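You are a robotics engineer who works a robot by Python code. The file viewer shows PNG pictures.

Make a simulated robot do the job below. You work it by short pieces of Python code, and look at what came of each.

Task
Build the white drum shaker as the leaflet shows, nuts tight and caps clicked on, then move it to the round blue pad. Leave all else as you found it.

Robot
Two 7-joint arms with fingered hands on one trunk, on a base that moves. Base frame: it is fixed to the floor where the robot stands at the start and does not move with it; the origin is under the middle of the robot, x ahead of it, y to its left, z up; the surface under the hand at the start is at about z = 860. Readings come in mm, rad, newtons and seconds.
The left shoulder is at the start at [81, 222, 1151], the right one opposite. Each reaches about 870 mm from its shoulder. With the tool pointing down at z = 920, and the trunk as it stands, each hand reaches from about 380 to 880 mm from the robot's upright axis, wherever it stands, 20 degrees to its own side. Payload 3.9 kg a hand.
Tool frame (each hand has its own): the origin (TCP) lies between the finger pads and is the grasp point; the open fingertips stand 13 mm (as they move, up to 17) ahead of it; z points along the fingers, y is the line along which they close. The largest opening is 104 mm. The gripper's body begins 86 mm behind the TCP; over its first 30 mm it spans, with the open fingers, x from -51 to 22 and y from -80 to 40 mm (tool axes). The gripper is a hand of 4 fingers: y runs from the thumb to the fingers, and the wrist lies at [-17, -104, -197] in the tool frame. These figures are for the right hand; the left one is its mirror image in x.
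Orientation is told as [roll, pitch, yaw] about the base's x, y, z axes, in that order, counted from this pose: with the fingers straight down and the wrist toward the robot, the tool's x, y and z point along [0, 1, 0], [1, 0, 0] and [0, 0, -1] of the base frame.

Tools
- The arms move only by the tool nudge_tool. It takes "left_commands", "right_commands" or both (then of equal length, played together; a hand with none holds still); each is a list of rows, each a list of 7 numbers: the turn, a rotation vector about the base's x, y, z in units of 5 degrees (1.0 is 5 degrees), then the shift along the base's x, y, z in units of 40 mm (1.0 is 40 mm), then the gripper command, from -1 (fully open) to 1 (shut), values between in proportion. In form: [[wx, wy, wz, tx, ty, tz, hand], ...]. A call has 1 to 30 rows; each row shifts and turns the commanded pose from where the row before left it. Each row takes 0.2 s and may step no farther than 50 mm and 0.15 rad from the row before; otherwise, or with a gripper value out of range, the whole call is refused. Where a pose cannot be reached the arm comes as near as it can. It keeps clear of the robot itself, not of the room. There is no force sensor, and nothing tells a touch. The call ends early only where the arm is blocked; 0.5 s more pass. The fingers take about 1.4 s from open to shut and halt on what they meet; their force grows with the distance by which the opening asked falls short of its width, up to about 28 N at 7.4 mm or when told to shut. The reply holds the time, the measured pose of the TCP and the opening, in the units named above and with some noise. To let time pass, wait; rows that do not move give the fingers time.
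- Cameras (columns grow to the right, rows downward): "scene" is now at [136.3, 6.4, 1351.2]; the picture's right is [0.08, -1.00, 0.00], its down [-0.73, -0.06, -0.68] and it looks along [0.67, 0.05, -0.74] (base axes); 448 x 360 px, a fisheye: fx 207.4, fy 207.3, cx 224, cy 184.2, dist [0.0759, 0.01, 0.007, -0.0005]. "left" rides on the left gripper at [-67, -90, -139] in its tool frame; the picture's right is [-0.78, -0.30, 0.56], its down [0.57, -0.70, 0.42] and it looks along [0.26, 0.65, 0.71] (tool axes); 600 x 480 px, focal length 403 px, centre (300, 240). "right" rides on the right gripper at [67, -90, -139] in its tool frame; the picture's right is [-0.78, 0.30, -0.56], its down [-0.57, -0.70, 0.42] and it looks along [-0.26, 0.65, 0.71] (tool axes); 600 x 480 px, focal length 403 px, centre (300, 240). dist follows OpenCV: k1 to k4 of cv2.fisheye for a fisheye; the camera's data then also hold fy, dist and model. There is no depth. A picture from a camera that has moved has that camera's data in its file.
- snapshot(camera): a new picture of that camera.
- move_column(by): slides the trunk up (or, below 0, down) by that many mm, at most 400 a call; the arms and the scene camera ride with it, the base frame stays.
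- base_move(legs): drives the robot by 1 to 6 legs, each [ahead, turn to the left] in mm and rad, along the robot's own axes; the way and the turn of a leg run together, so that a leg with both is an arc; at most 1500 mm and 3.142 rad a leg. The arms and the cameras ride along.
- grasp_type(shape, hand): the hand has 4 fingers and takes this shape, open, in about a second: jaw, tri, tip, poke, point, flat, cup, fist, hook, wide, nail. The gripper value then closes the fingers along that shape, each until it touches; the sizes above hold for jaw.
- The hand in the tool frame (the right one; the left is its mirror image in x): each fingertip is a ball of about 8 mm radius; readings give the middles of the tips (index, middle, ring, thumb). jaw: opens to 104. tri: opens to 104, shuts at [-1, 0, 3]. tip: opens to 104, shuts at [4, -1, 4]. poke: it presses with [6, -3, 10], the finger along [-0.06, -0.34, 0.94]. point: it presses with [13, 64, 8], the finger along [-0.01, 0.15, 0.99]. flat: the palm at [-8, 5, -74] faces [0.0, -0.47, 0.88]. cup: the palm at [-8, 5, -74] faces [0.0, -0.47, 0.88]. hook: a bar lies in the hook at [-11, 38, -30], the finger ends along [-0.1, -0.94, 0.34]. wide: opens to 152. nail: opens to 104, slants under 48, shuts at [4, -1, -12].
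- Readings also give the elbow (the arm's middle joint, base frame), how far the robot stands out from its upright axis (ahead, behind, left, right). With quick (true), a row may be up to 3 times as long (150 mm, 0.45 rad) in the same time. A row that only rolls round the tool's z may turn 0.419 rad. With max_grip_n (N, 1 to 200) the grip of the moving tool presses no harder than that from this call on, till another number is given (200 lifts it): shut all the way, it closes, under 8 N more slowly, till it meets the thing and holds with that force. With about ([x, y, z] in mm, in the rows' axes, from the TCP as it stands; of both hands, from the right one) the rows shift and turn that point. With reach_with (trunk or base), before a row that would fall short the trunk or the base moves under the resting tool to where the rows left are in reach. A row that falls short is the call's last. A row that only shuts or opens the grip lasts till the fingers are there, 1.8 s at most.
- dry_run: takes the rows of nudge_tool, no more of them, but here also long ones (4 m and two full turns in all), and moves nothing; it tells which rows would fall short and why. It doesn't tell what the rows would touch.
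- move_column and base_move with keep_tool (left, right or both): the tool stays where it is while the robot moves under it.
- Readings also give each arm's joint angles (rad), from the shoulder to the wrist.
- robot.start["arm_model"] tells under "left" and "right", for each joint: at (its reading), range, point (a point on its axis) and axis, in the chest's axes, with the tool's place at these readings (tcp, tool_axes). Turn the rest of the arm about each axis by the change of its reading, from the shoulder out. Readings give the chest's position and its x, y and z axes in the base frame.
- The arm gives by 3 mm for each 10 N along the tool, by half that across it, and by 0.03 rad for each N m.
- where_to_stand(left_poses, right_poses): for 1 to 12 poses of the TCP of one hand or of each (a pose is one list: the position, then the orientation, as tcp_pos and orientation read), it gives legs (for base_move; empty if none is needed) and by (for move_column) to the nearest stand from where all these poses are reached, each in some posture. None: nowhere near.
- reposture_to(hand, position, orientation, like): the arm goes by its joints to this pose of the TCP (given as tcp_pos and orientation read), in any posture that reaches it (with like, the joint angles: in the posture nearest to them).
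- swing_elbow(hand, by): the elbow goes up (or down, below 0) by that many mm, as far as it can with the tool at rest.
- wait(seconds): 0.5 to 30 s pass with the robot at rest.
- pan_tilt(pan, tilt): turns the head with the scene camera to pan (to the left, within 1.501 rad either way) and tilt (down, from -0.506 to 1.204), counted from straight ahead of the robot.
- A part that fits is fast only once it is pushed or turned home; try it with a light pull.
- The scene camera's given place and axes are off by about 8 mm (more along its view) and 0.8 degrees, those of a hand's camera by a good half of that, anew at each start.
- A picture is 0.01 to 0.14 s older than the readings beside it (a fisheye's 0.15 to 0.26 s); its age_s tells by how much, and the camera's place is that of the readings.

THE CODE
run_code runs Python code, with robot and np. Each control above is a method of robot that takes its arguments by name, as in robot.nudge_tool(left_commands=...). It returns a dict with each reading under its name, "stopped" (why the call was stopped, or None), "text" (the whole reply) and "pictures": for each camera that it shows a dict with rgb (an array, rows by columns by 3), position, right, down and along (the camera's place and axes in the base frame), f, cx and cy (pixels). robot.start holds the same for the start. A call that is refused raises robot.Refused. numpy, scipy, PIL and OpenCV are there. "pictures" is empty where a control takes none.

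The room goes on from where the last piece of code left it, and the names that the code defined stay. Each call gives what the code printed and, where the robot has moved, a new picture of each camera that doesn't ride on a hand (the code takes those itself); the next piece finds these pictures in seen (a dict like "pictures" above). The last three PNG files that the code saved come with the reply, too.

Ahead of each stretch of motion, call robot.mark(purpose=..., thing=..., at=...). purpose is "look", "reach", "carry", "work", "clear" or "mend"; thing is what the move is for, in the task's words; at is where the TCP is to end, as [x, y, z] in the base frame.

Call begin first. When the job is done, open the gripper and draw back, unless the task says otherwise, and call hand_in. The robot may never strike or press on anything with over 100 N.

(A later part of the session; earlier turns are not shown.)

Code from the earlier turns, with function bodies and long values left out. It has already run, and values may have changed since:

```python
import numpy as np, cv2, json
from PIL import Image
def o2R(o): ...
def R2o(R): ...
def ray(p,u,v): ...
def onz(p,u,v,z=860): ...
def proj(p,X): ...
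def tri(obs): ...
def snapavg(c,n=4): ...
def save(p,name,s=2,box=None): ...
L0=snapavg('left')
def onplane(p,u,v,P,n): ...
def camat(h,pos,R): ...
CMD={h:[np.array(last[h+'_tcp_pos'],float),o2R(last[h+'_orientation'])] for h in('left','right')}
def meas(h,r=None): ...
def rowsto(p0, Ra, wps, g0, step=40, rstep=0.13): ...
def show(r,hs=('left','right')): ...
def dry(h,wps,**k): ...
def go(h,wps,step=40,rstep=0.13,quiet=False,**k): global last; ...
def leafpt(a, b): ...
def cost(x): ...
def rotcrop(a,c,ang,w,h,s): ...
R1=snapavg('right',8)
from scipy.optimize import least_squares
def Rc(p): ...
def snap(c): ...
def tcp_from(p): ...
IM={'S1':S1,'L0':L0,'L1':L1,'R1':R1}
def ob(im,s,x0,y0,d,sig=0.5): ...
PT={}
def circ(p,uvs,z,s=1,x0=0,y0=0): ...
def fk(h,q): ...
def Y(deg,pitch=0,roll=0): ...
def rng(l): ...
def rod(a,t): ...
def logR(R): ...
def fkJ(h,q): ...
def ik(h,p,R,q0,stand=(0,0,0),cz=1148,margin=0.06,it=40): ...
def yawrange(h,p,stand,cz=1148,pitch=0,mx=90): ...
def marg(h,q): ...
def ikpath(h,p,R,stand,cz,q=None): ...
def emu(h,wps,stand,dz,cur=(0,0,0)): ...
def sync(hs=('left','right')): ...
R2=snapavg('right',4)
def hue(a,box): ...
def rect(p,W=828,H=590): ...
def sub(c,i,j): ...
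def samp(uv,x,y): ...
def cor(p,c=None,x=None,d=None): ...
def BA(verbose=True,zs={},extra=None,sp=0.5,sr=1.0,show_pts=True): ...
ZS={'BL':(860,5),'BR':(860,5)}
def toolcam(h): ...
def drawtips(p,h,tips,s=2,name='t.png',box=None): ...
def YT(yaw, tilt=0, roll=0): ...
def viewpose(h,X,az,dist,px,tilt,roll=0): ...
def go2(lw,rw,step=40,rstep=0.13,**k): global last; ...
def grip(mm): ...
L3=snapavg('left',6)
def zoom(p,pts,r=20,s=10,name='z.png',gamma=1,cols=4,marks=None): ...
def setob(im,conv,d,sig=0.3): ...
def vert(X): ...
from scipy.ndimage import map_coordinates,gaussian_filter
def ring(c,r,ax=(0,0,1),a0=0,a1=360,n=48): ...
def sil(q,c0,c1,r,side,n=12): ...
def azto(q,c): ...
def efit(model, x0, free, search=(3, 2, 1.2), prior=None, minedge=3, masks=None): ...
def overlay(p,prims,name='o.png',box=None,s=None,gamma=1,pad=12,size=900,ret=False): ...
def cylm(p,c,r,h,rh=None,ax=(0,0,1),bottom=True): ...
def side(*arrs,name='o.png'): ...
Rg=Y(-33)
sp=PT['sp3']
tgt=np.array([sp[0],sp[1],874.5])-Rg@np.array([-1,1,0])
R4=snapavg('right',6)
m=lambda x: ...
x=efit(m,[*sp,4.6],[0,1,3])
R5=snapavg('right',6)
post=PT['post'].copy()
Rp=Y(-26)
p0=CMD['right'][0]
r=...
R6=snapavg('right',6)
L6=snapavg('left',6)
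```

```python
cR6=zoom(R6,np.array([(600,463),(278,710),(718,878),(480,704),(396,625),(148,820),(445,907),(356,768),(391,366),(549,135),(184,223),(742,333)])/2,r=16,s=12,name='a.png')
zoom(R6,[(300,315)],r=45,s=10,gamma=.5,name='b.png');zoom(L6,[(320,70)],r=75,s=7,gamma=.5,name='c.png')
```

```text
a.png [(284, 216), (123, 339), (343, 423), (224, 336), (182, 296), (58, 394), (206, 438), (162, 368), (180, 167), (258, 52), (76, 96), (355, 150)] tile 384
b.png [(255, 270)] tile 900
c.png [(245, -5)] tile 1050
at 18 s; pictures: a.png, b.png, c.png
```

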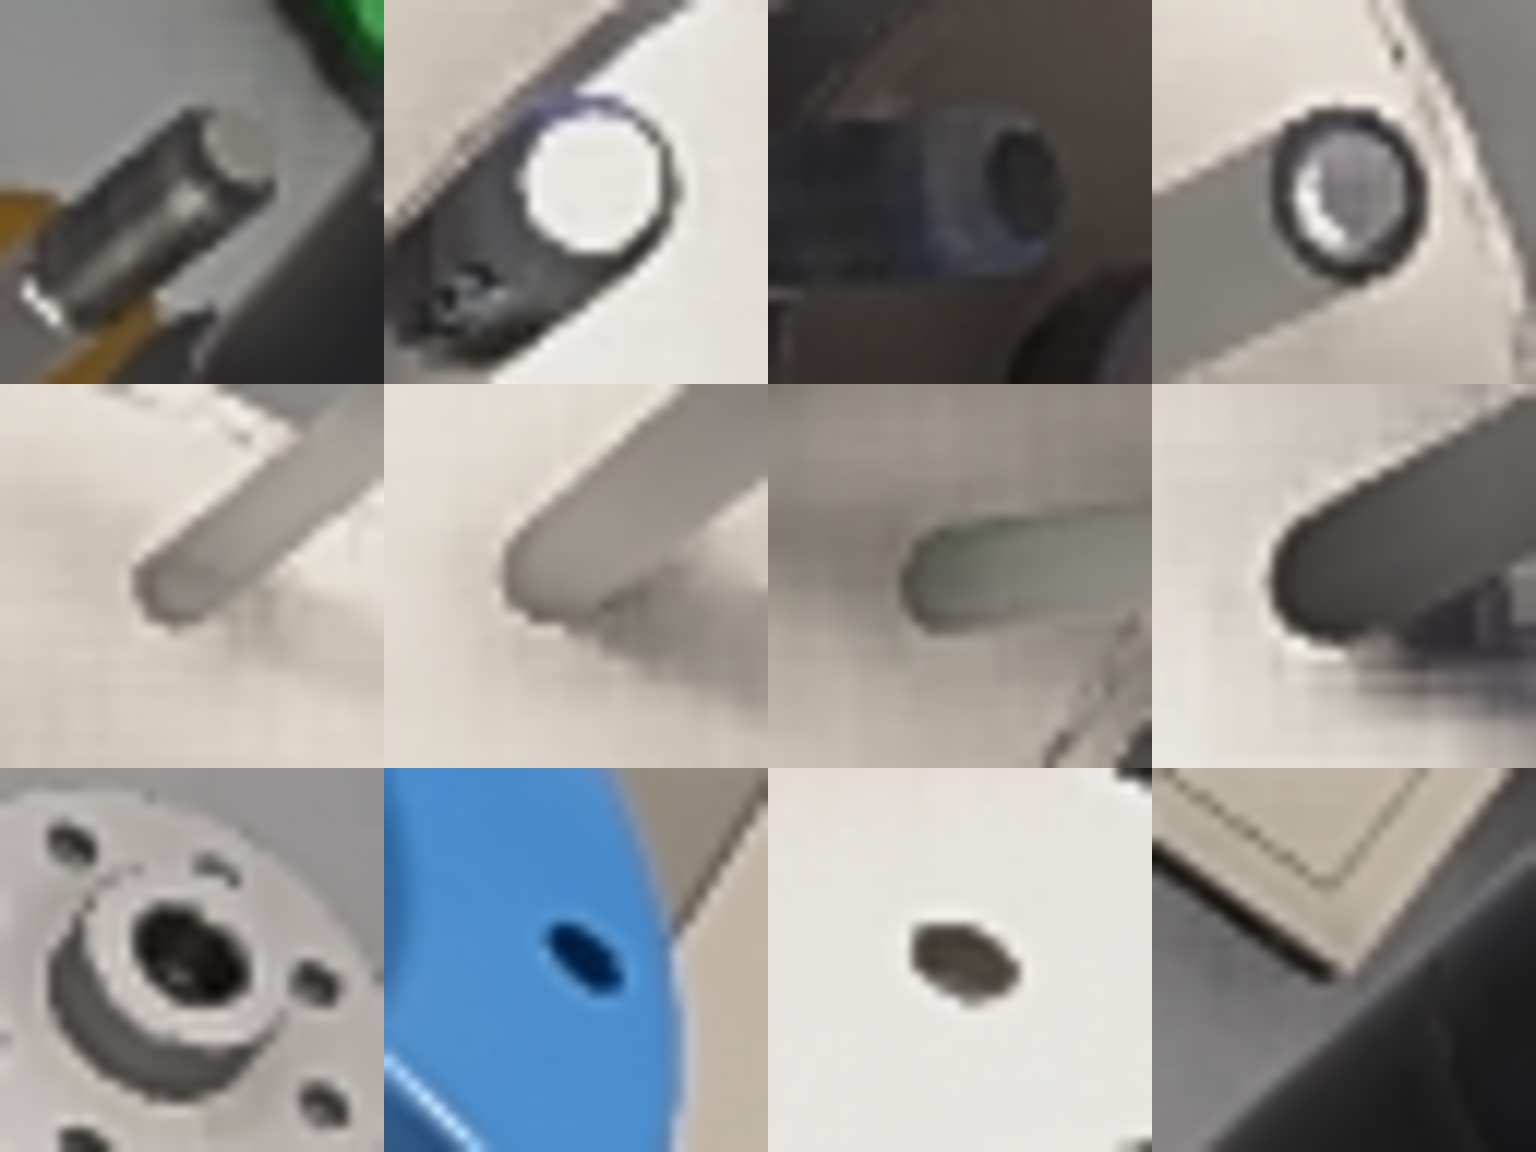

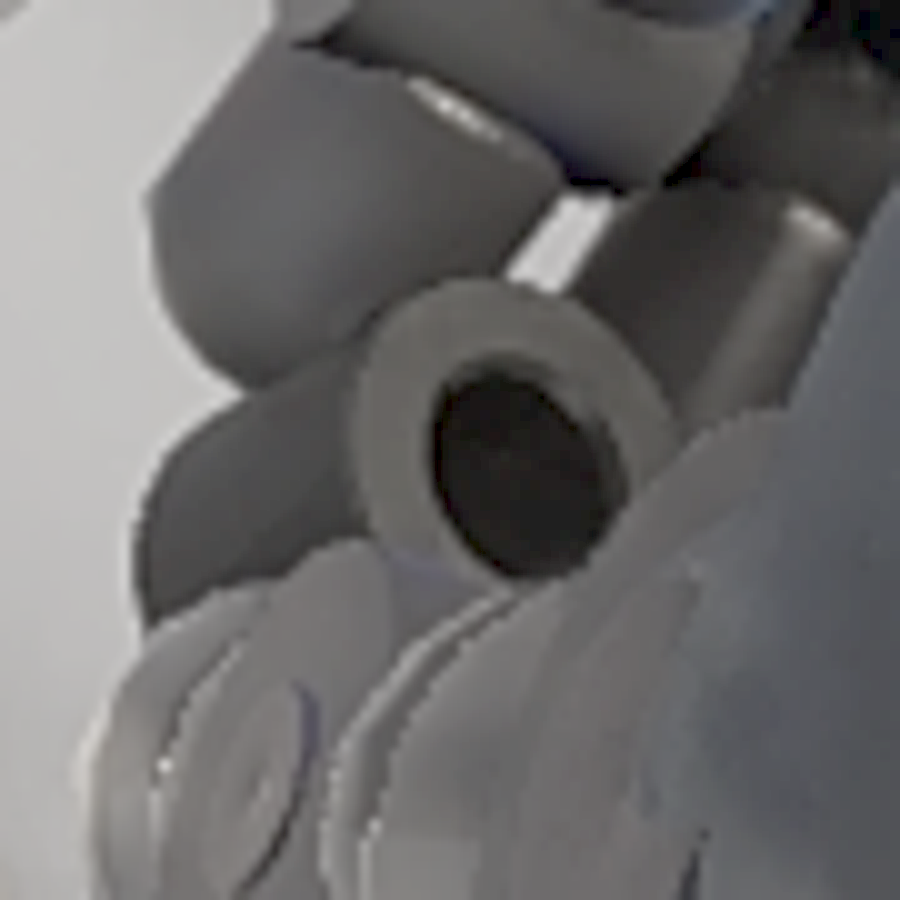

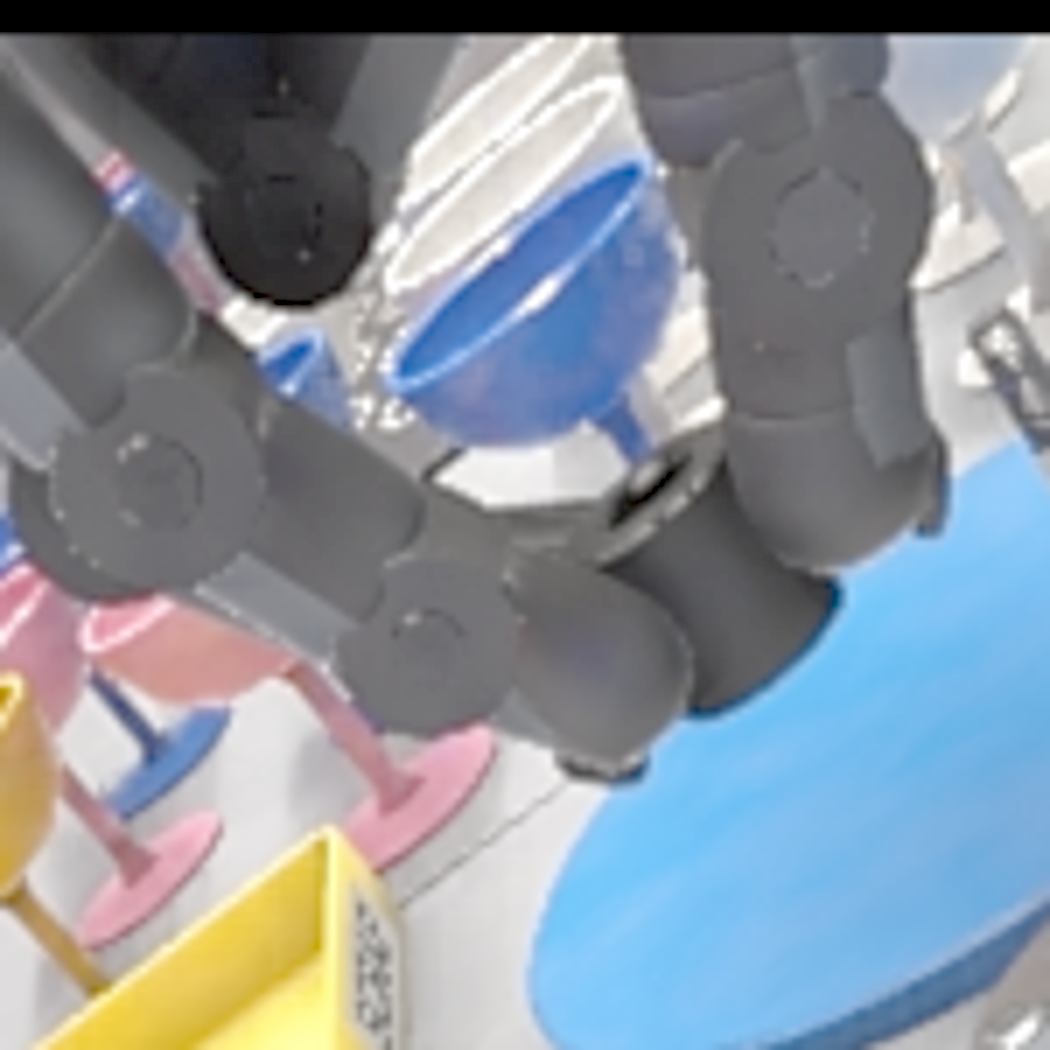

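```python
setob('R6',cR6,dict(A=(236,146),B=(593,181),C=(1022,183),post=(1351,193),Ab=(176,582),Bb=(557,570),Cb=(943,580),postb=(1335,579),dS=(191,955),b3=(585,959),lh2=(964,961)),0.3)
setob('R6',cR6,dict(BR=(1343,980)),0.6)
BA(zs=ZS,extra=vert,show_pts=['A','B','C','post','postb','Ab','dS','sp1','sp2','sp3','dL','b3','org'])
def shift(a,b,box):
    f=lambda p:cv2.cvtColor(p['rgb'][box[1]:box[3],box[0]:box[2]],cv2.COLOR_RGB2GRAY).astype(np.float32)
    W=np.eye(2,3,dtype=np.float32);_,W=cv2.findTransformECC(f(a),f(b),W,cv2.MOTION_TRANSLATION,(3,100,1e-6),None,3);return W[:,2]
print('left still?',shift(L3,L6,(480,80,600,200)),shift(L3,L6,(100,390,160,470)))
def samepose(p,ref):
    for k in('position','right','down','along','dp'):p[k]=ref[k]
samepose(L6,L3)
def unit(a,b): v=np.array([a,b,1.]);return v/np.linalg.norm(v)
def handmask(p,polys):
    m=np.zeros((480,600),np.uint8)
    for P in polys:cv2.fillPoly(m,[np.round(np.array(P)).astype(np.int32)],1)
    p['mask']=m>0
handmask(R6,[np.array([(130,620),(270,560),(370,520),(420,545),(510,575),(590,555),(680,410),(800,390),(900,900),(100,900)])/10+[255,270]])
handmask(L6,[np.array([(400,480),(600,490),(600,560),(700,640),(700,700),(600,800),(400,750)])/7+[245,-5],np.array([(705,400),(725,490),(815,585),(950,560),(950,300)])/7+[245,-5]])
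t6,Q6=tcp_from(R6)
m=lambda x:cylm(R6,x[:3],8.95,17,4.9,unit(x[3],x[4]))+cylm(L6,x[:3],8.95,17,4.9,unit(x[3],x[4]))
c0,_=tri([(cor(R6),255+52.7,270+46.3),(cor(L6),245+657/7,-5+495/7)]);print(c0,_)
x=efit(m,[*c0,0,0],[0,1,2,3,4]);print(x,np.degrees(x[3:]),'rel',Q6.T@(x[:3]-t6))
side(overlay(R6,m(x),gamma=.5,size=700,ret=True),overlay(L6,m(x),gamma=.5,size=700,ret=True))
for uv in[(245+160/7,-5+480/7),(245+430/7,-5+640/7),(245+820/7,-5+225/7)]:
    print(Q6.T@(onplane(cor(L6),*uv,t6+Q6@[19,0,0],Q6[:,0])-t6))
```

```text
rms 0.5730762719447666 prior 49.085448288367076
left [-0.26  4.35  6.6   0.45  7.5   1.78] sd [0.47 0.47 0.69 1.4  1.27 1.05]
right [ 1.66  1.34  3.79 -0.29 -0.8  -1.19] sd [0.44 0.41 0.75 1.27 1.34 1.18]
scene [ -2.85  -0.45 -16.4    4.71   8.43   8.  ] sd [2.21 1.92 1.76 2.73 2.98 2.08]
  S1 [ 0.14  0.06  0.07 -0.18  0.32  0.03]
  L0 [-0.33  0.46  0.24 -0.37 -0.75 -0.32]
  L1 [ 0.81 -0.32  0.73  0.55  0.93  0.36]
  R1 [ 0.14  0.12  0.58 -0.98  0.31 -0.16]
  L2 [-0.02  0.28 -0.69 -0.48  0.6   0.09]
  R2 [ 0.35 -0.06 -0.52  0.22  0.47  0.17]
  S2 [-0.18 -0.07 -0.15  0.26 -0.18  0.09]
  L3 [-0.54 -0.18 -0.2   0.23 -0.55 -0.08]
  R3 [ 0.11  0.33 -0.18 -0.42  0.09 -0.  ]
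  R4 [-0.45 -0.53  0.09  0.4  -0.32  0.09]
  R6 [-0.45  0.31 -0.02  0.67 -0.82 -0.12]
A [ 602.4   171.98 1032.23] sd [0.43 0.44 0.65] []
Ab [602.41 171.97 876.02] sd [0.43 0.45 0.87] []
B [ 529.59  250.89 1032.24] sd [0.43 0.42 0.65] [('S2', [-1.4, -2.2])]
C [ 497.65  148.55 1032.25] sd [0.48 0.55 0.65] []
b3 [829.53 136.44 961.7 ] sd [0.71 0.5  0.84] []
dL [ 681.3  -164.44  874.7 ] sd [1.32 0.82 2.21] []
dS [734.28 177.67 872.61] sd [1.77 0.74 2.36] []
org [683.22 -90.54 874.94] sd [1.25 0.64 2.1 ] []
post [543.08 190.53 992.58] sd [0.43 0.45 0.72] []
postb [543.08 190.48 894.43] sd [0.44 0.46 0.89] []
sp1 [ 798.34 -145.32  879.17] sd [1.47 0.74 1.74] []
sp2 [ 839.45 -261.55  879.14] sd [0.97 0.65 1.74] [('R2', [-0.1, 1.7])]
sp3 [ 810.7  -387.76  879.2 ] sd [0.78 1.27 1.75] []
left still? [0.12 0.5 ] [ 0.16 -0.48]
[ 543.3   191.07 1053.99] [array([-0.8,  1.5]), array([-1.2,  0.1])]
  fit n 105 inl 78 med 0.17
[ 543.12  190.65 1054.16    0.02   -0.01] [ 0.9  -0.84] rel [-0.71 -1.25 -4.4 ]
[ 19.    24.68 -33.45]
[ 19.    14.94 -10.67]
[ 19.   -27.26 -18.7 ]
at 18 s; pictures: o.png
```

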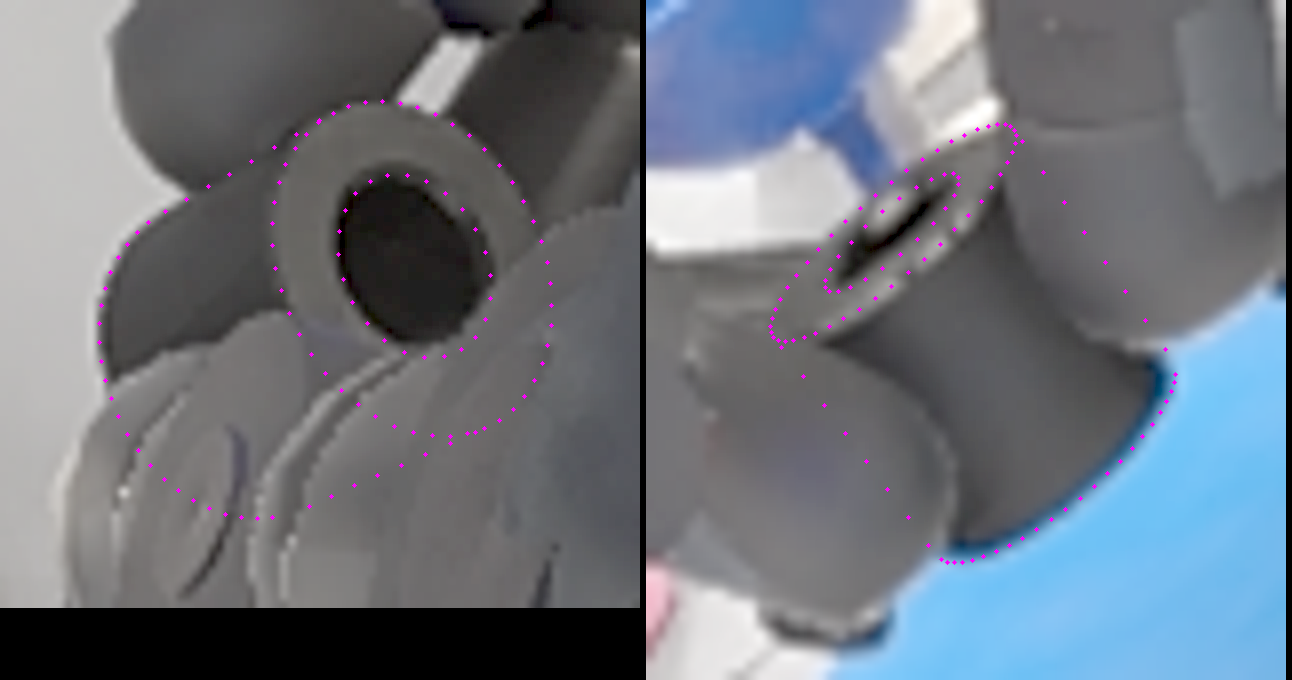

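```python
ASM=dict(c=PT['post'][:2].copy(),a=np.radians(-17.35),zt=1032.25,zb=876.0,zp=992.6,zboss=894.4)
def rodxy(i,c=None,a=None):
    c=ASM['c'] if c is None else c;a=ASM['a'] if a is None else a;t=a+i*2*np.pi/3;return c+62*np.array([np.cos(t),np.sin(t)])
def P3(xy,z):return np.array([xy[0],xy[1],z],float)
def bm(p,x):
    q=cor(p);c=ASM['c'];o=[];az=azto(q,P3(c,0))
    for i in range(3):
        for s in(1,-1):o.append((p,*sil(q,P3(rodxy(i),880),P3(rodxy(i),1014),x[0],s,14)))
    for s in(1,-1):o.append((p,*sil(q,P3(c,898),P3(c,990),x[1],s,12)))
    o.append((p,*ring(P3(c,x[3]),x[2],n=60)));o.append((p,*ring(P3(c,x[5]),x[4],a0=az-85,a1=az+85,n=40)));o.append((p,*ring(P3(c,x[7]),x[6],a0=az-85,a1=az+85,n=40)))
    o.append((p,*ring(P3(c,876),x[8],a0=az-70,a1=az+70,n=20)))
    return o
m=lambda x:bm(R6,x)+bm(L3,x)+bm(L0,x)
xb=efit(m,[3,4,37,894.4,76,876,81,872,38],list(range(9)));print(xb)
overlay(L3,m(xb),'a.png',size=1300);overlay(R6,m(xb),'b.png',size=1200)
r=go('right',[(CMD['right'][0]+[0.2,-0.35,-41.5],None,None,14)])
R7=snapavg('right',4);L7=snapavg('left',4);print(shift(L3,L7,(480,80,600,200)))
side(np.array(Image.fromarray(R7['rgb']).crop((220,260,360,380)).resize((840,720),Image.BICUBIC)),np.array(Image.fromarray(L7['rgb']).crop((320,70,440,190)).resize((720,720),Image.BICUBIC)),name='c.png')
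```

```text
fit n 572 inl 463 med 0.19
[  2.84   3.84  37.27 893.19  75.28 873.76  79.73 868.54  39.61]
a.png (288, 54, 591, 350) 4
b.png (25, 231, 343, 532) 3
right pos [ 543.3  192.3 1008.7] ori [-0.004, -0.003, -0.456] open 7.8 err [-0.95  0.31  0.2 ] rerr 0.005
[0.07 0.54]
at 19 s; pictures: scene, a.png, b.png, c.png
```

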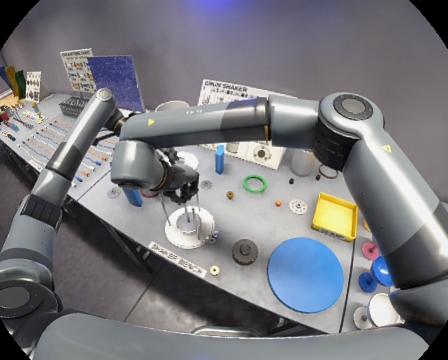

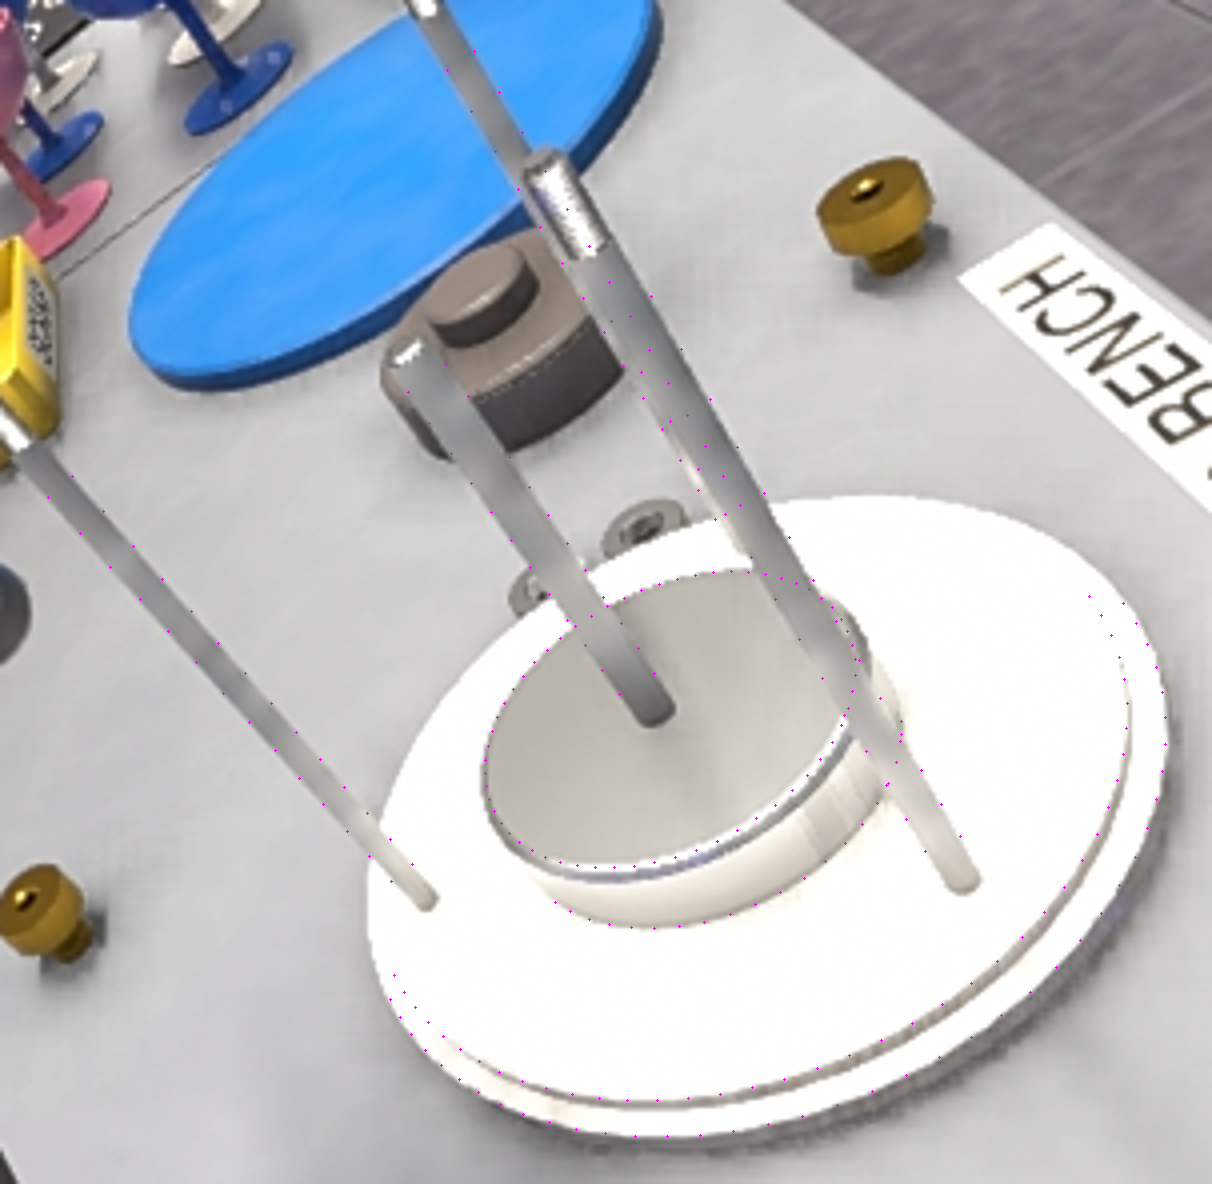

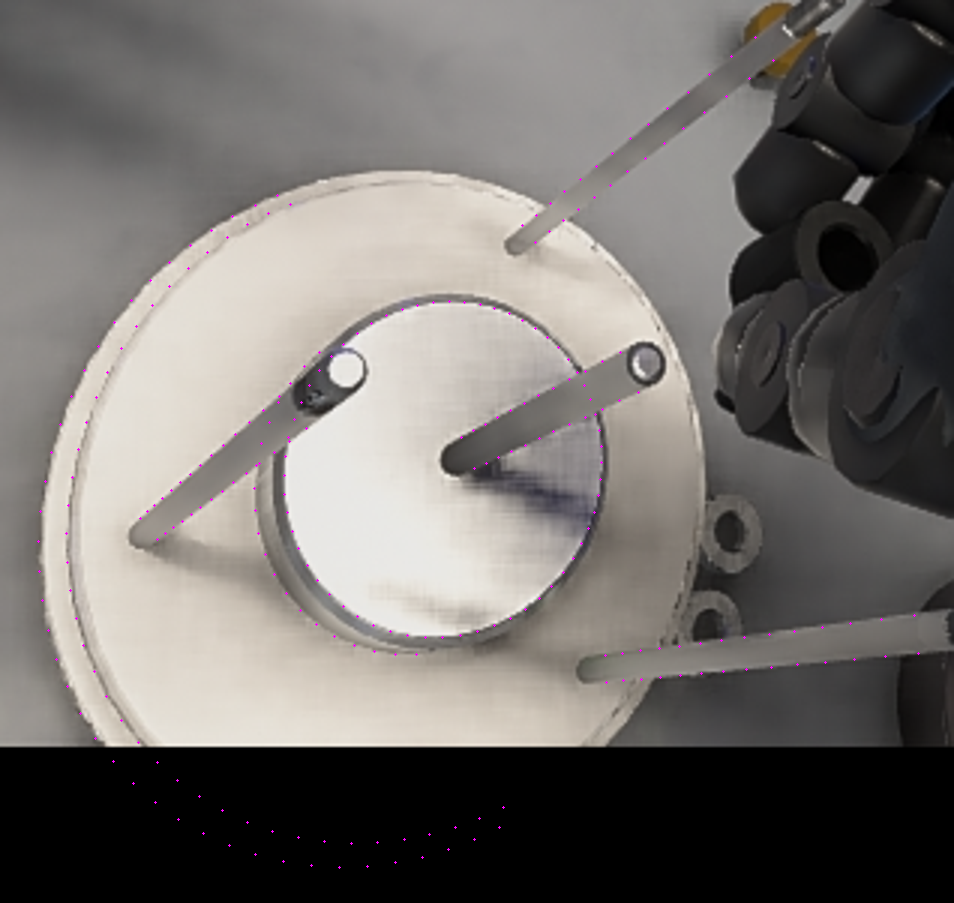

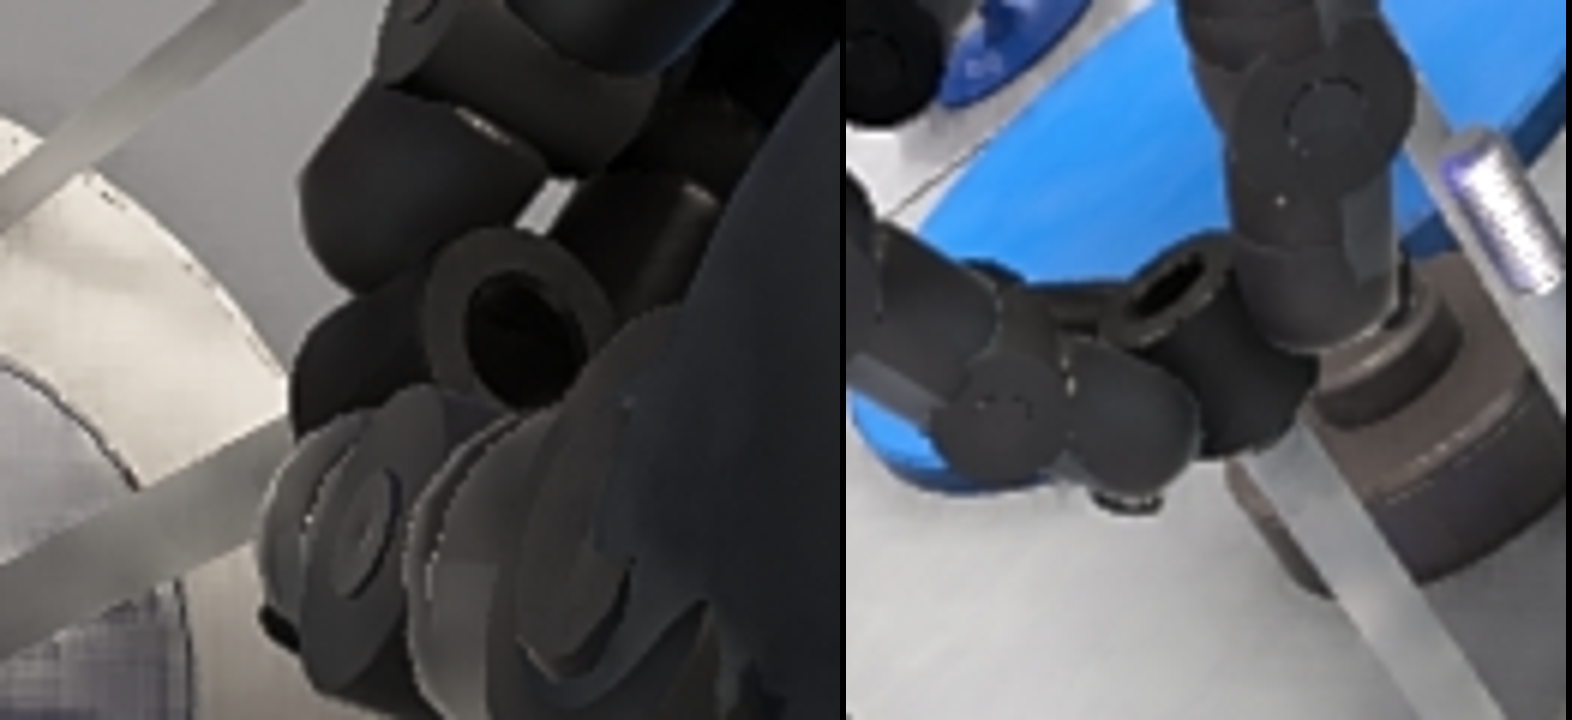

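```python
def rodsm(p,z0=880,z1=1014,post=(898,985),boss=True,basec=True,which=(0,1,2)):
    q=cor(p);c=ASM['c'];o=[];az=azto(q,P3(c,0))
    for i in which:
        for s in(1,-1):o.append((p,*sil(q,P3(rodxy(i),z0),P3(rodxy(i),z1),2.85,s,20)))
    if post:
        for s in(1,-1):o.append((p,*sil(q,P3(c,post[0]),P3(c,post[1]),3.85,s,20)))
    if boss:o.append((p,*ring(P3(c,893.2),37.27,n=40)))
    if basec:o.append((p,*ring(P3(c,868.5),79.73,a0=az-85,a1=az+85,n=40)))
    return o
def reg(p,mod=rodsm,search=(4,2.5,1.2),sp=0.6,sr=1.2,**k):
    # pose noise of one picture from known outlines
    d=np.array(p.get('dp',np.zeros(6)),float);g=[gaussian_filter(255*(p['rgb'][...,c]/255.)**0.8,0.6) for c in range(3)]
    for rg in search:
        p['dp']=d;q=cor(p);M=mod(p,**k);P=np.vstack([m[1] for m in M]);T=np.vstack([m[2] for m in M])
        uv=proj(q,P);t=proj(q,P+0.1*T)-uv;t/=np.linalg.norm(t,axis=1)[:,None];nn=np.c_[-t[:,1],t[:,0]]
        s=np.arange(-rg-.5,rg+.51,0.125);pos=uv[:,None,:]+s[None,:,None]*nn[:,None,:]-0.5
        I=np.stack([np.mean([map_coordinates(c,[pos[...,1]+o*t[:,1:2],pos[...,0]+o*t[:,0:1]],order=3,mode='nearest',prefilter=False) for o in(-1,0,1)],0) for c in g],-1)
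        gr=np.linalg.norm(I[:,8:]-I[:,:-8],axis=-1)/np.sqrt(3);sc=s[4:-4];j=gr.argmax(1)
        ok=(gr.max(1)>3)&(j>0)&(j<len(sc)-1)&(uv.min(1)>2)&(uv[:,0]<598)&(uv[:,1]<478);e=uv+sc[j][:,None]*nn
        f=lambda y:np.r_[((proj(cor(p,d=y),P)-e)*nn).sum(1)[ok],0.5*y/np.array([sp]*3+[sr]*3)]
        d=least_squares(f,d,loss='cauchy',f_scale=0.5).x
    p['dp']=d;res=f(d)[:-6];print('  reg',p['cam'],d,'n',len(res),'inl',int((np.abs(res)<0.5).sum()))
reg(R7);reg(L7);R7['mask']=R6['mask']
t7,Q7=tcp_from(R7)
# the held part keeps its place in its own camera
def carry_pt(X,pa,pb):
    a,b=cor(pa),cor(pb);return b['position']+Rc(b)@Rc(a).T@(X-a['position'])
c0=carry_pt(x[:3],R6,R7);print('carried',c0)
m=lambda y:cylm(R7,y[:3],8.95,17,4.9,unit(y[3],y[4]))+cylm(L7,y[:3],8.95,17,4.9,unit(y[3],y[4]))
y=efit(m,[*c0,x[3],x[4]],[0,1,2,3,4],search=(1.5,1));print(y,'bottom',y[:3]-17*unit(y[3],y[4]),'post',ASM['c'])
side(overlay(R7,m(y),gamma=.5,size=700,ret=True),overlay(L7,m(y),gamma=.5,size=700,ret=True))
```

```text
reg right [ 0.14 -0.19  0.01 -1.98 -2.17  0.67] n 200 inl 167
  reg left [-0.   -0.16 -0.1   0.24 -1.65  0.12] n 192 inl 163
carried [ 542.99  190.72 1013.77]
  fit n 108 inl 91 med 0.21
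[ 543.36  190.03 1012.71    0.02   -0.03] bottom [543.04 190.48 995.72] post [543.08 190.53]
at 19 s; pictures: o.png
```

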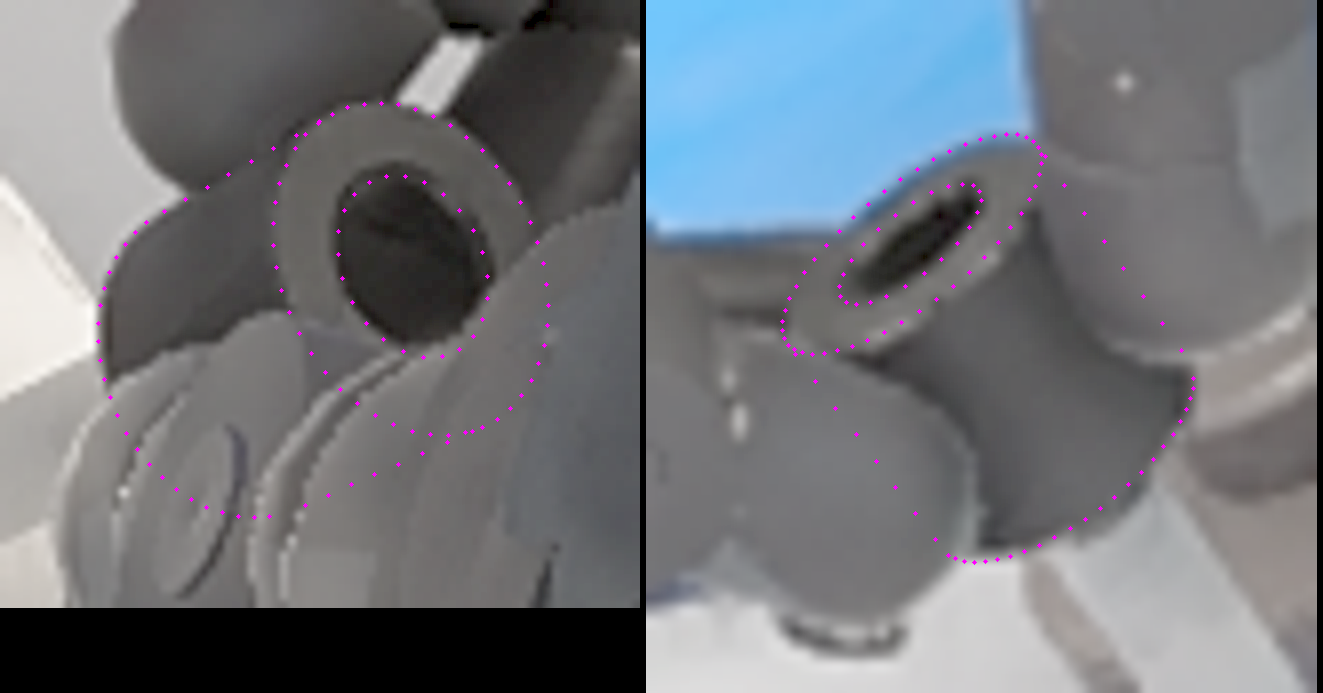

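```python
r=go('right',[(CMD['right'][0]+[0,0,-9],None,None,3),(CMD['right'][0]+[0,0.2,-26],None,None,6)])
R8=snapavg('right',2);L8=snapavg('left',2);print(shift(L3,L8,(480,180,600,300)))
def two(pr,pl,br=(220,260,360,380),bl=(330,80,470,220),name='c.png',g=0.6):
    f=lambda p,b:(255*(np.array(Image.fromarray(p['rgb']).crop(b).resize((int((b[2]-b[0])*720/(b[3]-b[1])),720),Image.BICUBIC))/255.)**g).astype(np.uint8)
    side(f(pr,br),f(pl,bl),name=name)
two(R8,L8)
```

```text
right pos [544.1 191.9 982.2] ori [-0.004, -0.003, -0.456] open 7.8 err [-0.15 -0.29 -0.3 ] rerr 0.005
[0.37 0.19]
at 21 s; pictures: scene, c.png
```

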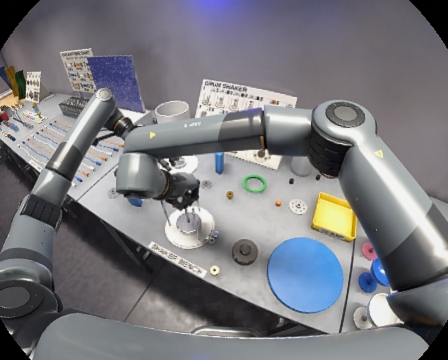

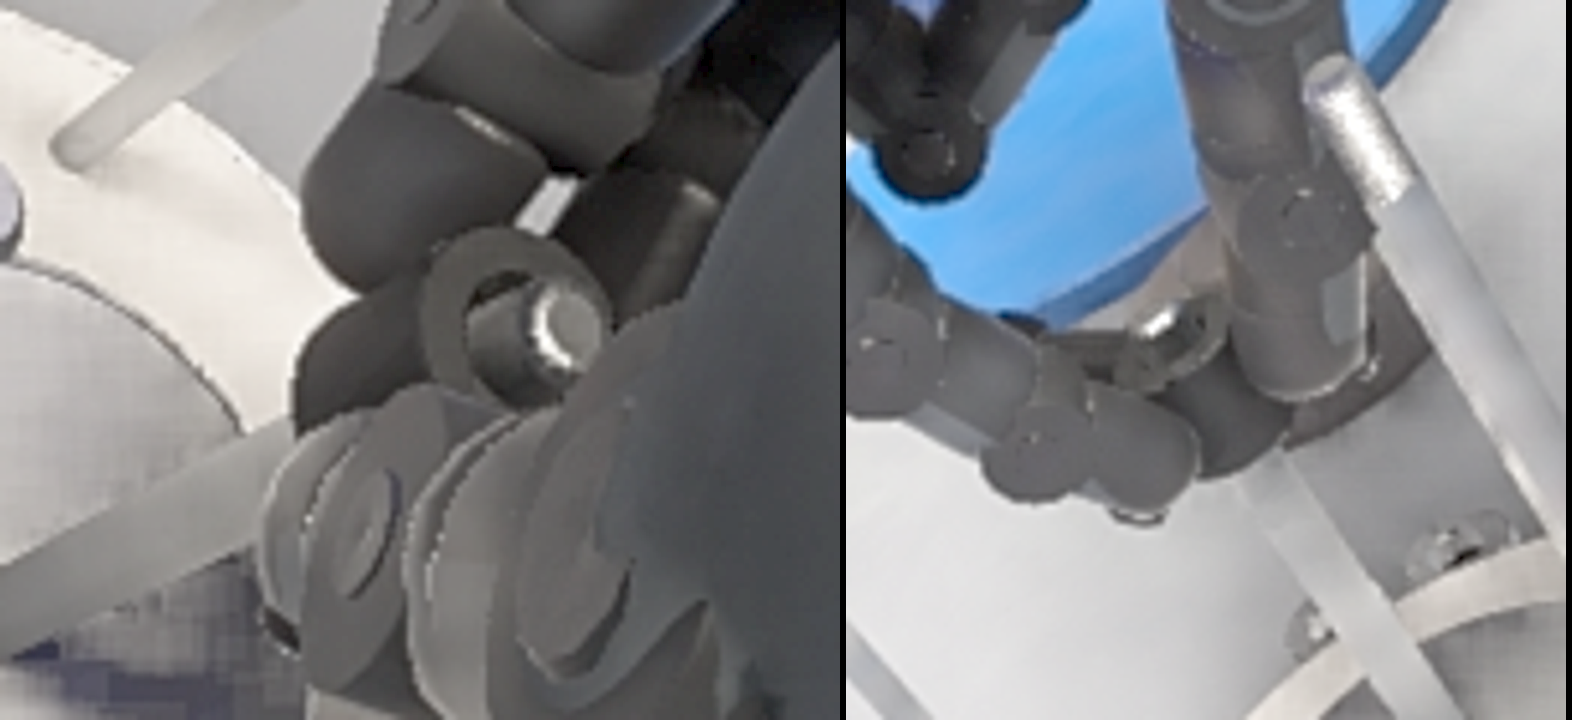

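```python
p0=CMD['right'][0].copy()
robot.mark(purpose='clear',thing='black spacer',at=[p0[0],p0[1],1060])
r=go('right',[(None,None,grip(28)),(p0+[0,0,20],None,None,10),([p0[0],p0[1],1058],None,None,30)],quiet=True)
dL=PT['dL'].copy();Rg=Y(-26)
robot.mark(purpose='reach',thing='large disc',at=[dL[0],dL[1],876])
r=go('right',[((570,110,1060),None,grip(36)),((665,-125,970),Rg),((dL[0]-1,dL[1]+1,905),Rg,None,25)],step=45)
R9=snapavg('right',4);L9=snapavg('left',2);IM['R9']=R9
save(R9,'r.png',2);save(L9,'l.png',2)
```

```text
right pos [ 679.6 -164.2  905.1] ori [-0.002, 0.0, -0.454] open 35.2 err [-0.7  -0.76  0.1 ] rerr 0.002
at 26 s; pictures: scene, r.png, l.png
```

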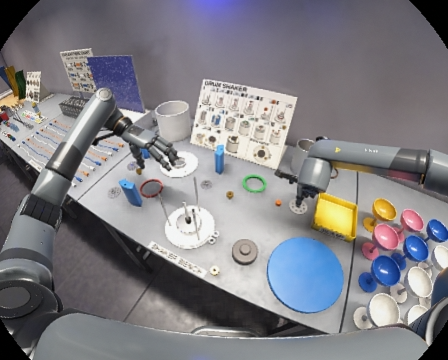

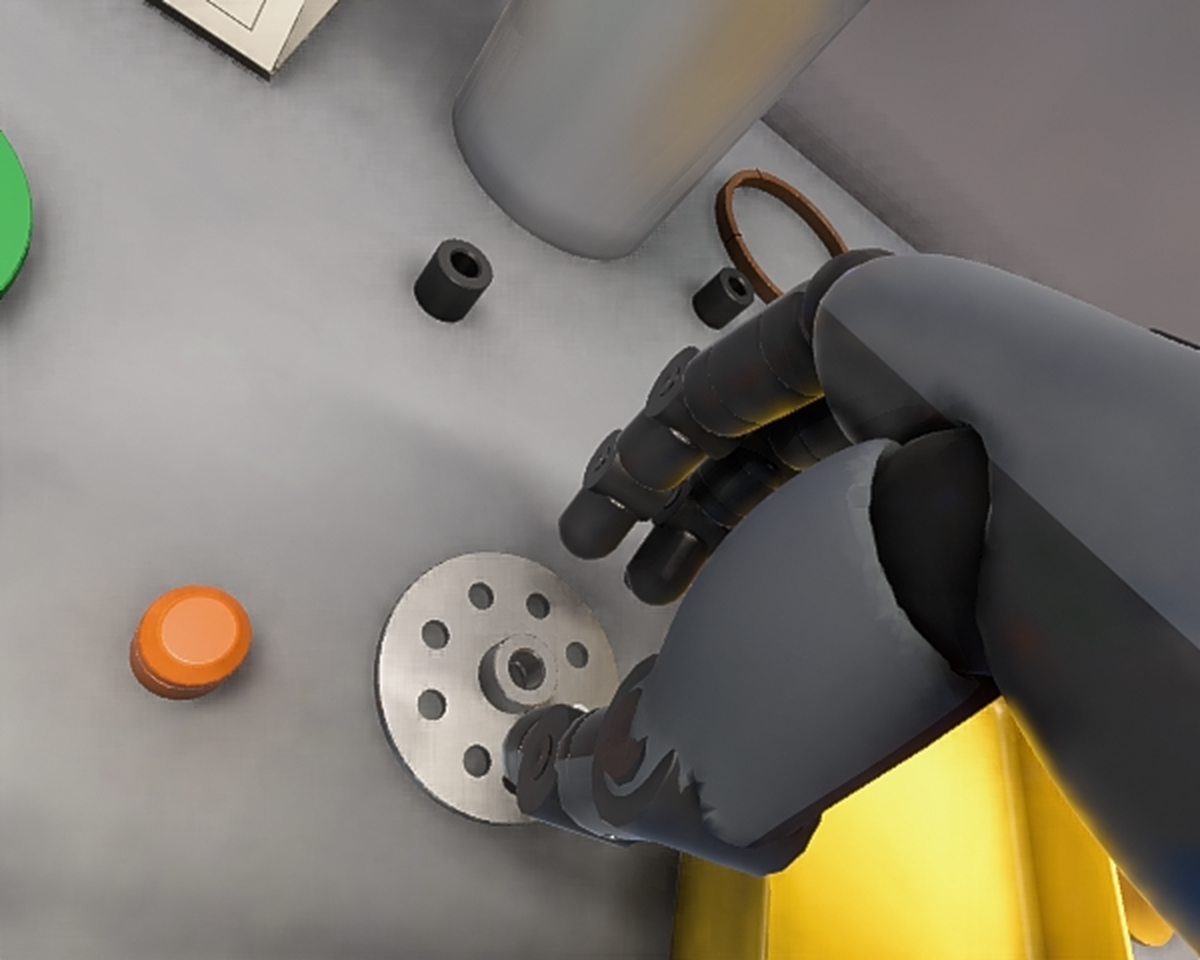

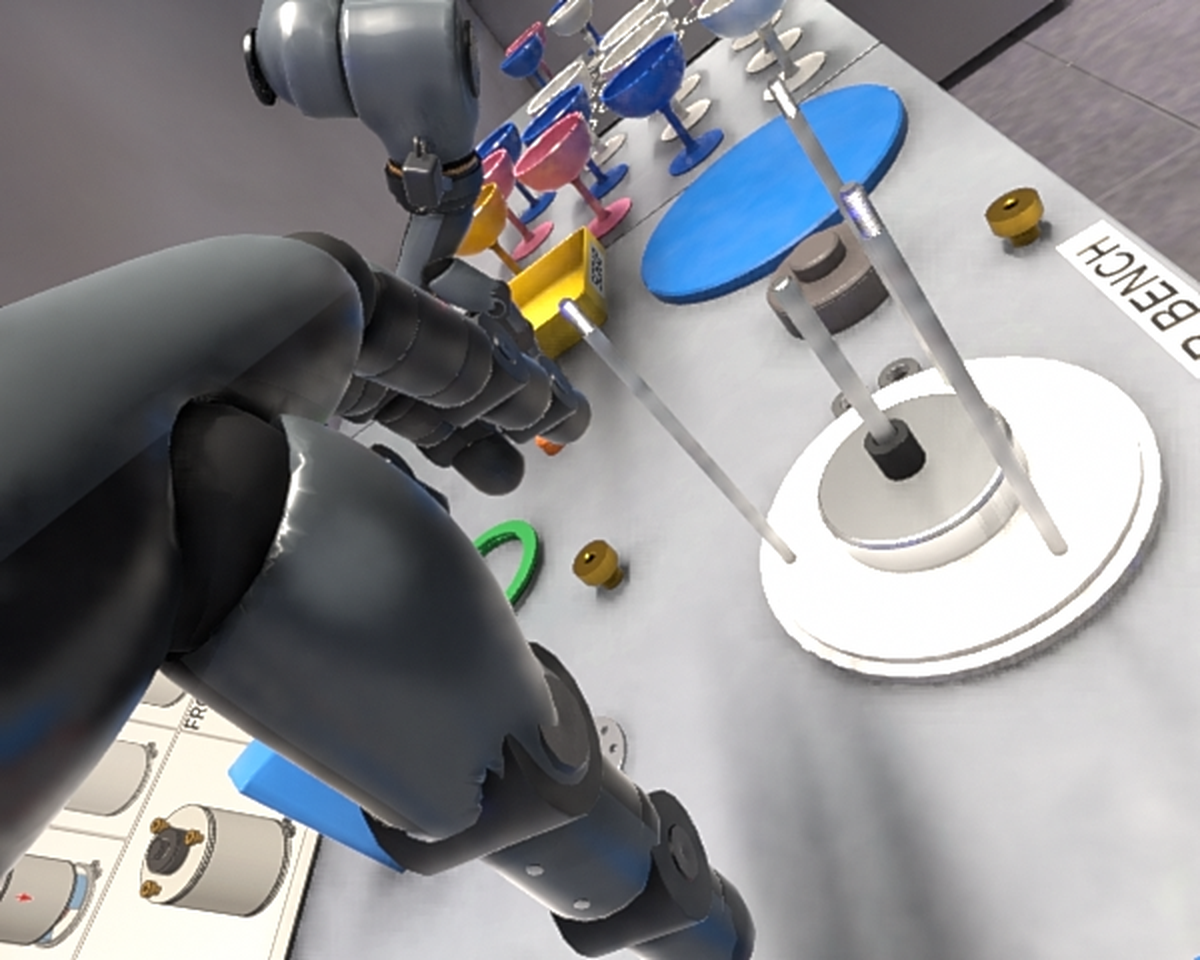

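```python
ob('R9',2,0,0,dict(dL=(526,670),org=(198,631),sp1=(465,262),sp2=(738,288)),0.5);ob('R9',2,0,0,dict(BR=(271,79)),0.7)
BA(zs=ZS,extra=vert,show_pts=['post','dS','sp1','sp2','sp3','dL','org'])
def discm(p,c,R,hh,rh=8.95,ri=4.9,ax=(0,0,1),rb=None,a0=0,holes=True):
    # c: middle of the hub's top
    a=np.array(ax,float)/np.linalg.norm(ax);c=np.array(c,float);o=cylm(p,c,rh,hh,ri,a)+[(p,*ring(c-hh*a,R,a,n=90))]
    if rb:
        for P in ring(c-hh*a,rb,a,a0,a0+360,8)[0]:o.append((p,*ring(P,3,a,n=10)))
    return o
m=lambda x:discm(R9,x[:3],x[3],x[4],x[5],x[6])+discm(R2,x[:3],x[3],x[4],x[5],x[6])+discm(R1,x[:3],x[3],x[4],x[5],x[6])
xd=efit(m,[*PT['dL'],34,10,9,4.9],list(range(7)));print(xd,tcp_from(R9)[0])
m2=lambda x:cylm(R9,x[:3],x[3],x[4])+[(R9,*ring(x[:3]+[0,0,x[6]],x[5]))]
xo=efit(m2,[*(PT['org']-[0,0,2]),11,12,8,2],[0,1,3,4,5,6]);print(xo)
side(overlay(R9,m(xd),size=900,ret=True),overlay(R9,m2(xo),size=600,ret=True))
```

```text
rms 0.5834165723956476 prior 50.39188677288017
left [-0.25  4.36  6.51  0.43  7.5   1.66] sd [0.47 0.46 0.68 1.37 1.21 0.99]
right [ 1.69  1.38  3.63 -0.28 -0.75 -1.33] sd [0.42 0.39 0.69 1.12 1.27 1.06]
scene [ -2.66  -0.45 -16.75   4.6    8.37   7.57] sd [2.21 1.92 1.74 2.72 2.97 1.94]
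  S1 [ 0.15  0.07  0.07 -0.18  0.34  0.02]
  L0 [-0.32  0.49  0.22 -0.41 -0.71 -0.25]
  L1 [ 0.8  -0.33  0.74  0.56  0.93  0.28]
  R1 [ 0.24  0.16  0.64 -1.07  0.44 -0.28]
  L2 [-0.06  0.27 -0.68 -0.46  0.53  0.06]
  R2 [ 0.46  0.01 -0.48  0.25  0.54 -0.04]
  S2 [-0.19 -0.07 -0.15  0.26 -0.21  0.1 ]
  L3 [-0.5  -0.17 -0.2   0.22 -0.52 -0.04]
  R3 [ 0.15  0.42 -0.11 -0.46  0.15 -0.07]
  R4 [-0.38 -0.45  0.08  0.34 -0.27  0.08]
  R6 [-0.44  0.34  0.07  0.61 -0.94 -0.09]
  R9 [-0.27 -0.21 -0.26  0.17 -0.13  0.37]
dL [ 681.67 -164.78  874.1 ] sd [0.68 0.7  1.3 ] []
dS [734.34 177.6  872.39] sd [1.76 0.74 2.35] []
org [682.31 -91.25 876.69] sd [0.78 0.54 1.63] [('R1', [1.3, -0.0])]
post [543.   190.47 992.49] sd [0.42 0.43 0.72] []
sp1 [ 798.39 -145.36  879.65] sd [0.88 0.57 1.06] []
sp2 [ 839.05 -261.58  879.62] sd [0.73 0.6  1.04] [('R2', [-0.2, 1.8])]
sp3 [ 810.41 -387.55  879.67] sd [0.65 0.92 1.1 ] []
  fit n 536 inl 451 med 0.19
[ 682.26 -165.7   872.71   33.75    8.52    8.56    4.97] [ 680.68 -165.48  905.64]
code26:25: RuntimeWarning: invalid value encountered in sqrt
  o=r*(k*v+side*np.sqrt(1-k*k)*w);return c0+o+np.linspace(0.05,0.95,n)[:,None]*ax,np.tile(a,(n,1))
  fit n 82 inl 65 med 0.18
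[681.76 -91.18 874.69  10.37   7.8    6.64   4.39]
at 26 s; pictures: o.png
```

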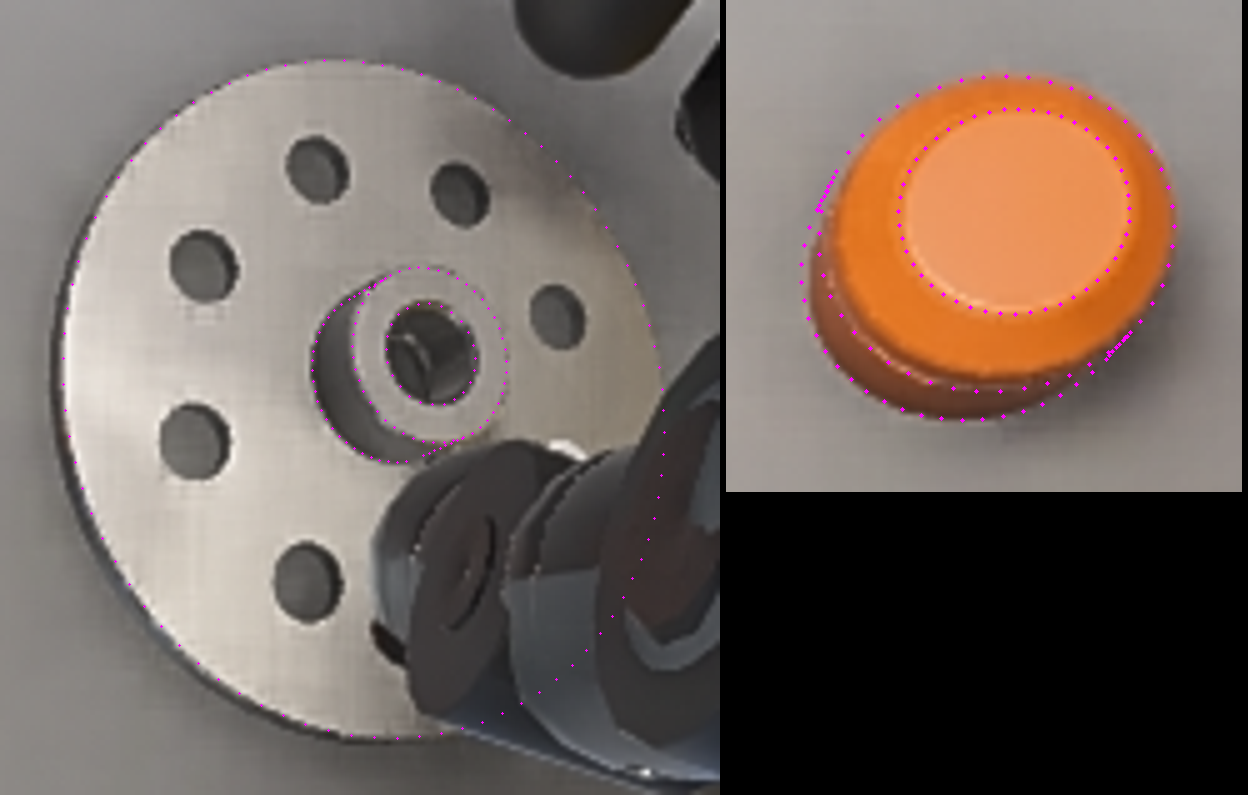

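```python
for nm,uv,xx in[('index nail',(640,775),8.4),('index nail',(610,783),8.4),('index ball',(690,690),8.4),('index ball',(655,750),8.4),('thumb nail',(935,532),0),('thumb ball',(850,570),0),('thumb ball',(900,550),0),('thumb in',(745,500),0),('thumb in',(790,555),0)]:
    print(nm,Q6.T@(onplane(cor(L6),245+uv[0]/7,-5+uv[1]/7,t6+Q6@[xx,0,0],Q6[:,0])-t6))
print(np.array(tcp_from(R5)[0]))
```

```text
index nail [ 8.4  10.79 12.76]
index nail [ 8.4  13.38 11.87]
index ball [8.4  2.92 8.86]
index ball [ 8.4   8.42 11.61]
thumb nail [  0.   -19.31  12.26]
thumb ball [ -0.   -11.81  10.89]
thumb ball [  0.   -16.14  11.88]
thumb in [ 0.   -7.75  0.71]
thumb in [-0.   -8.34  6.84]
[ 810.65 -388.    875.46]
at 26 s; pictures: none, as the robot has not moved
```

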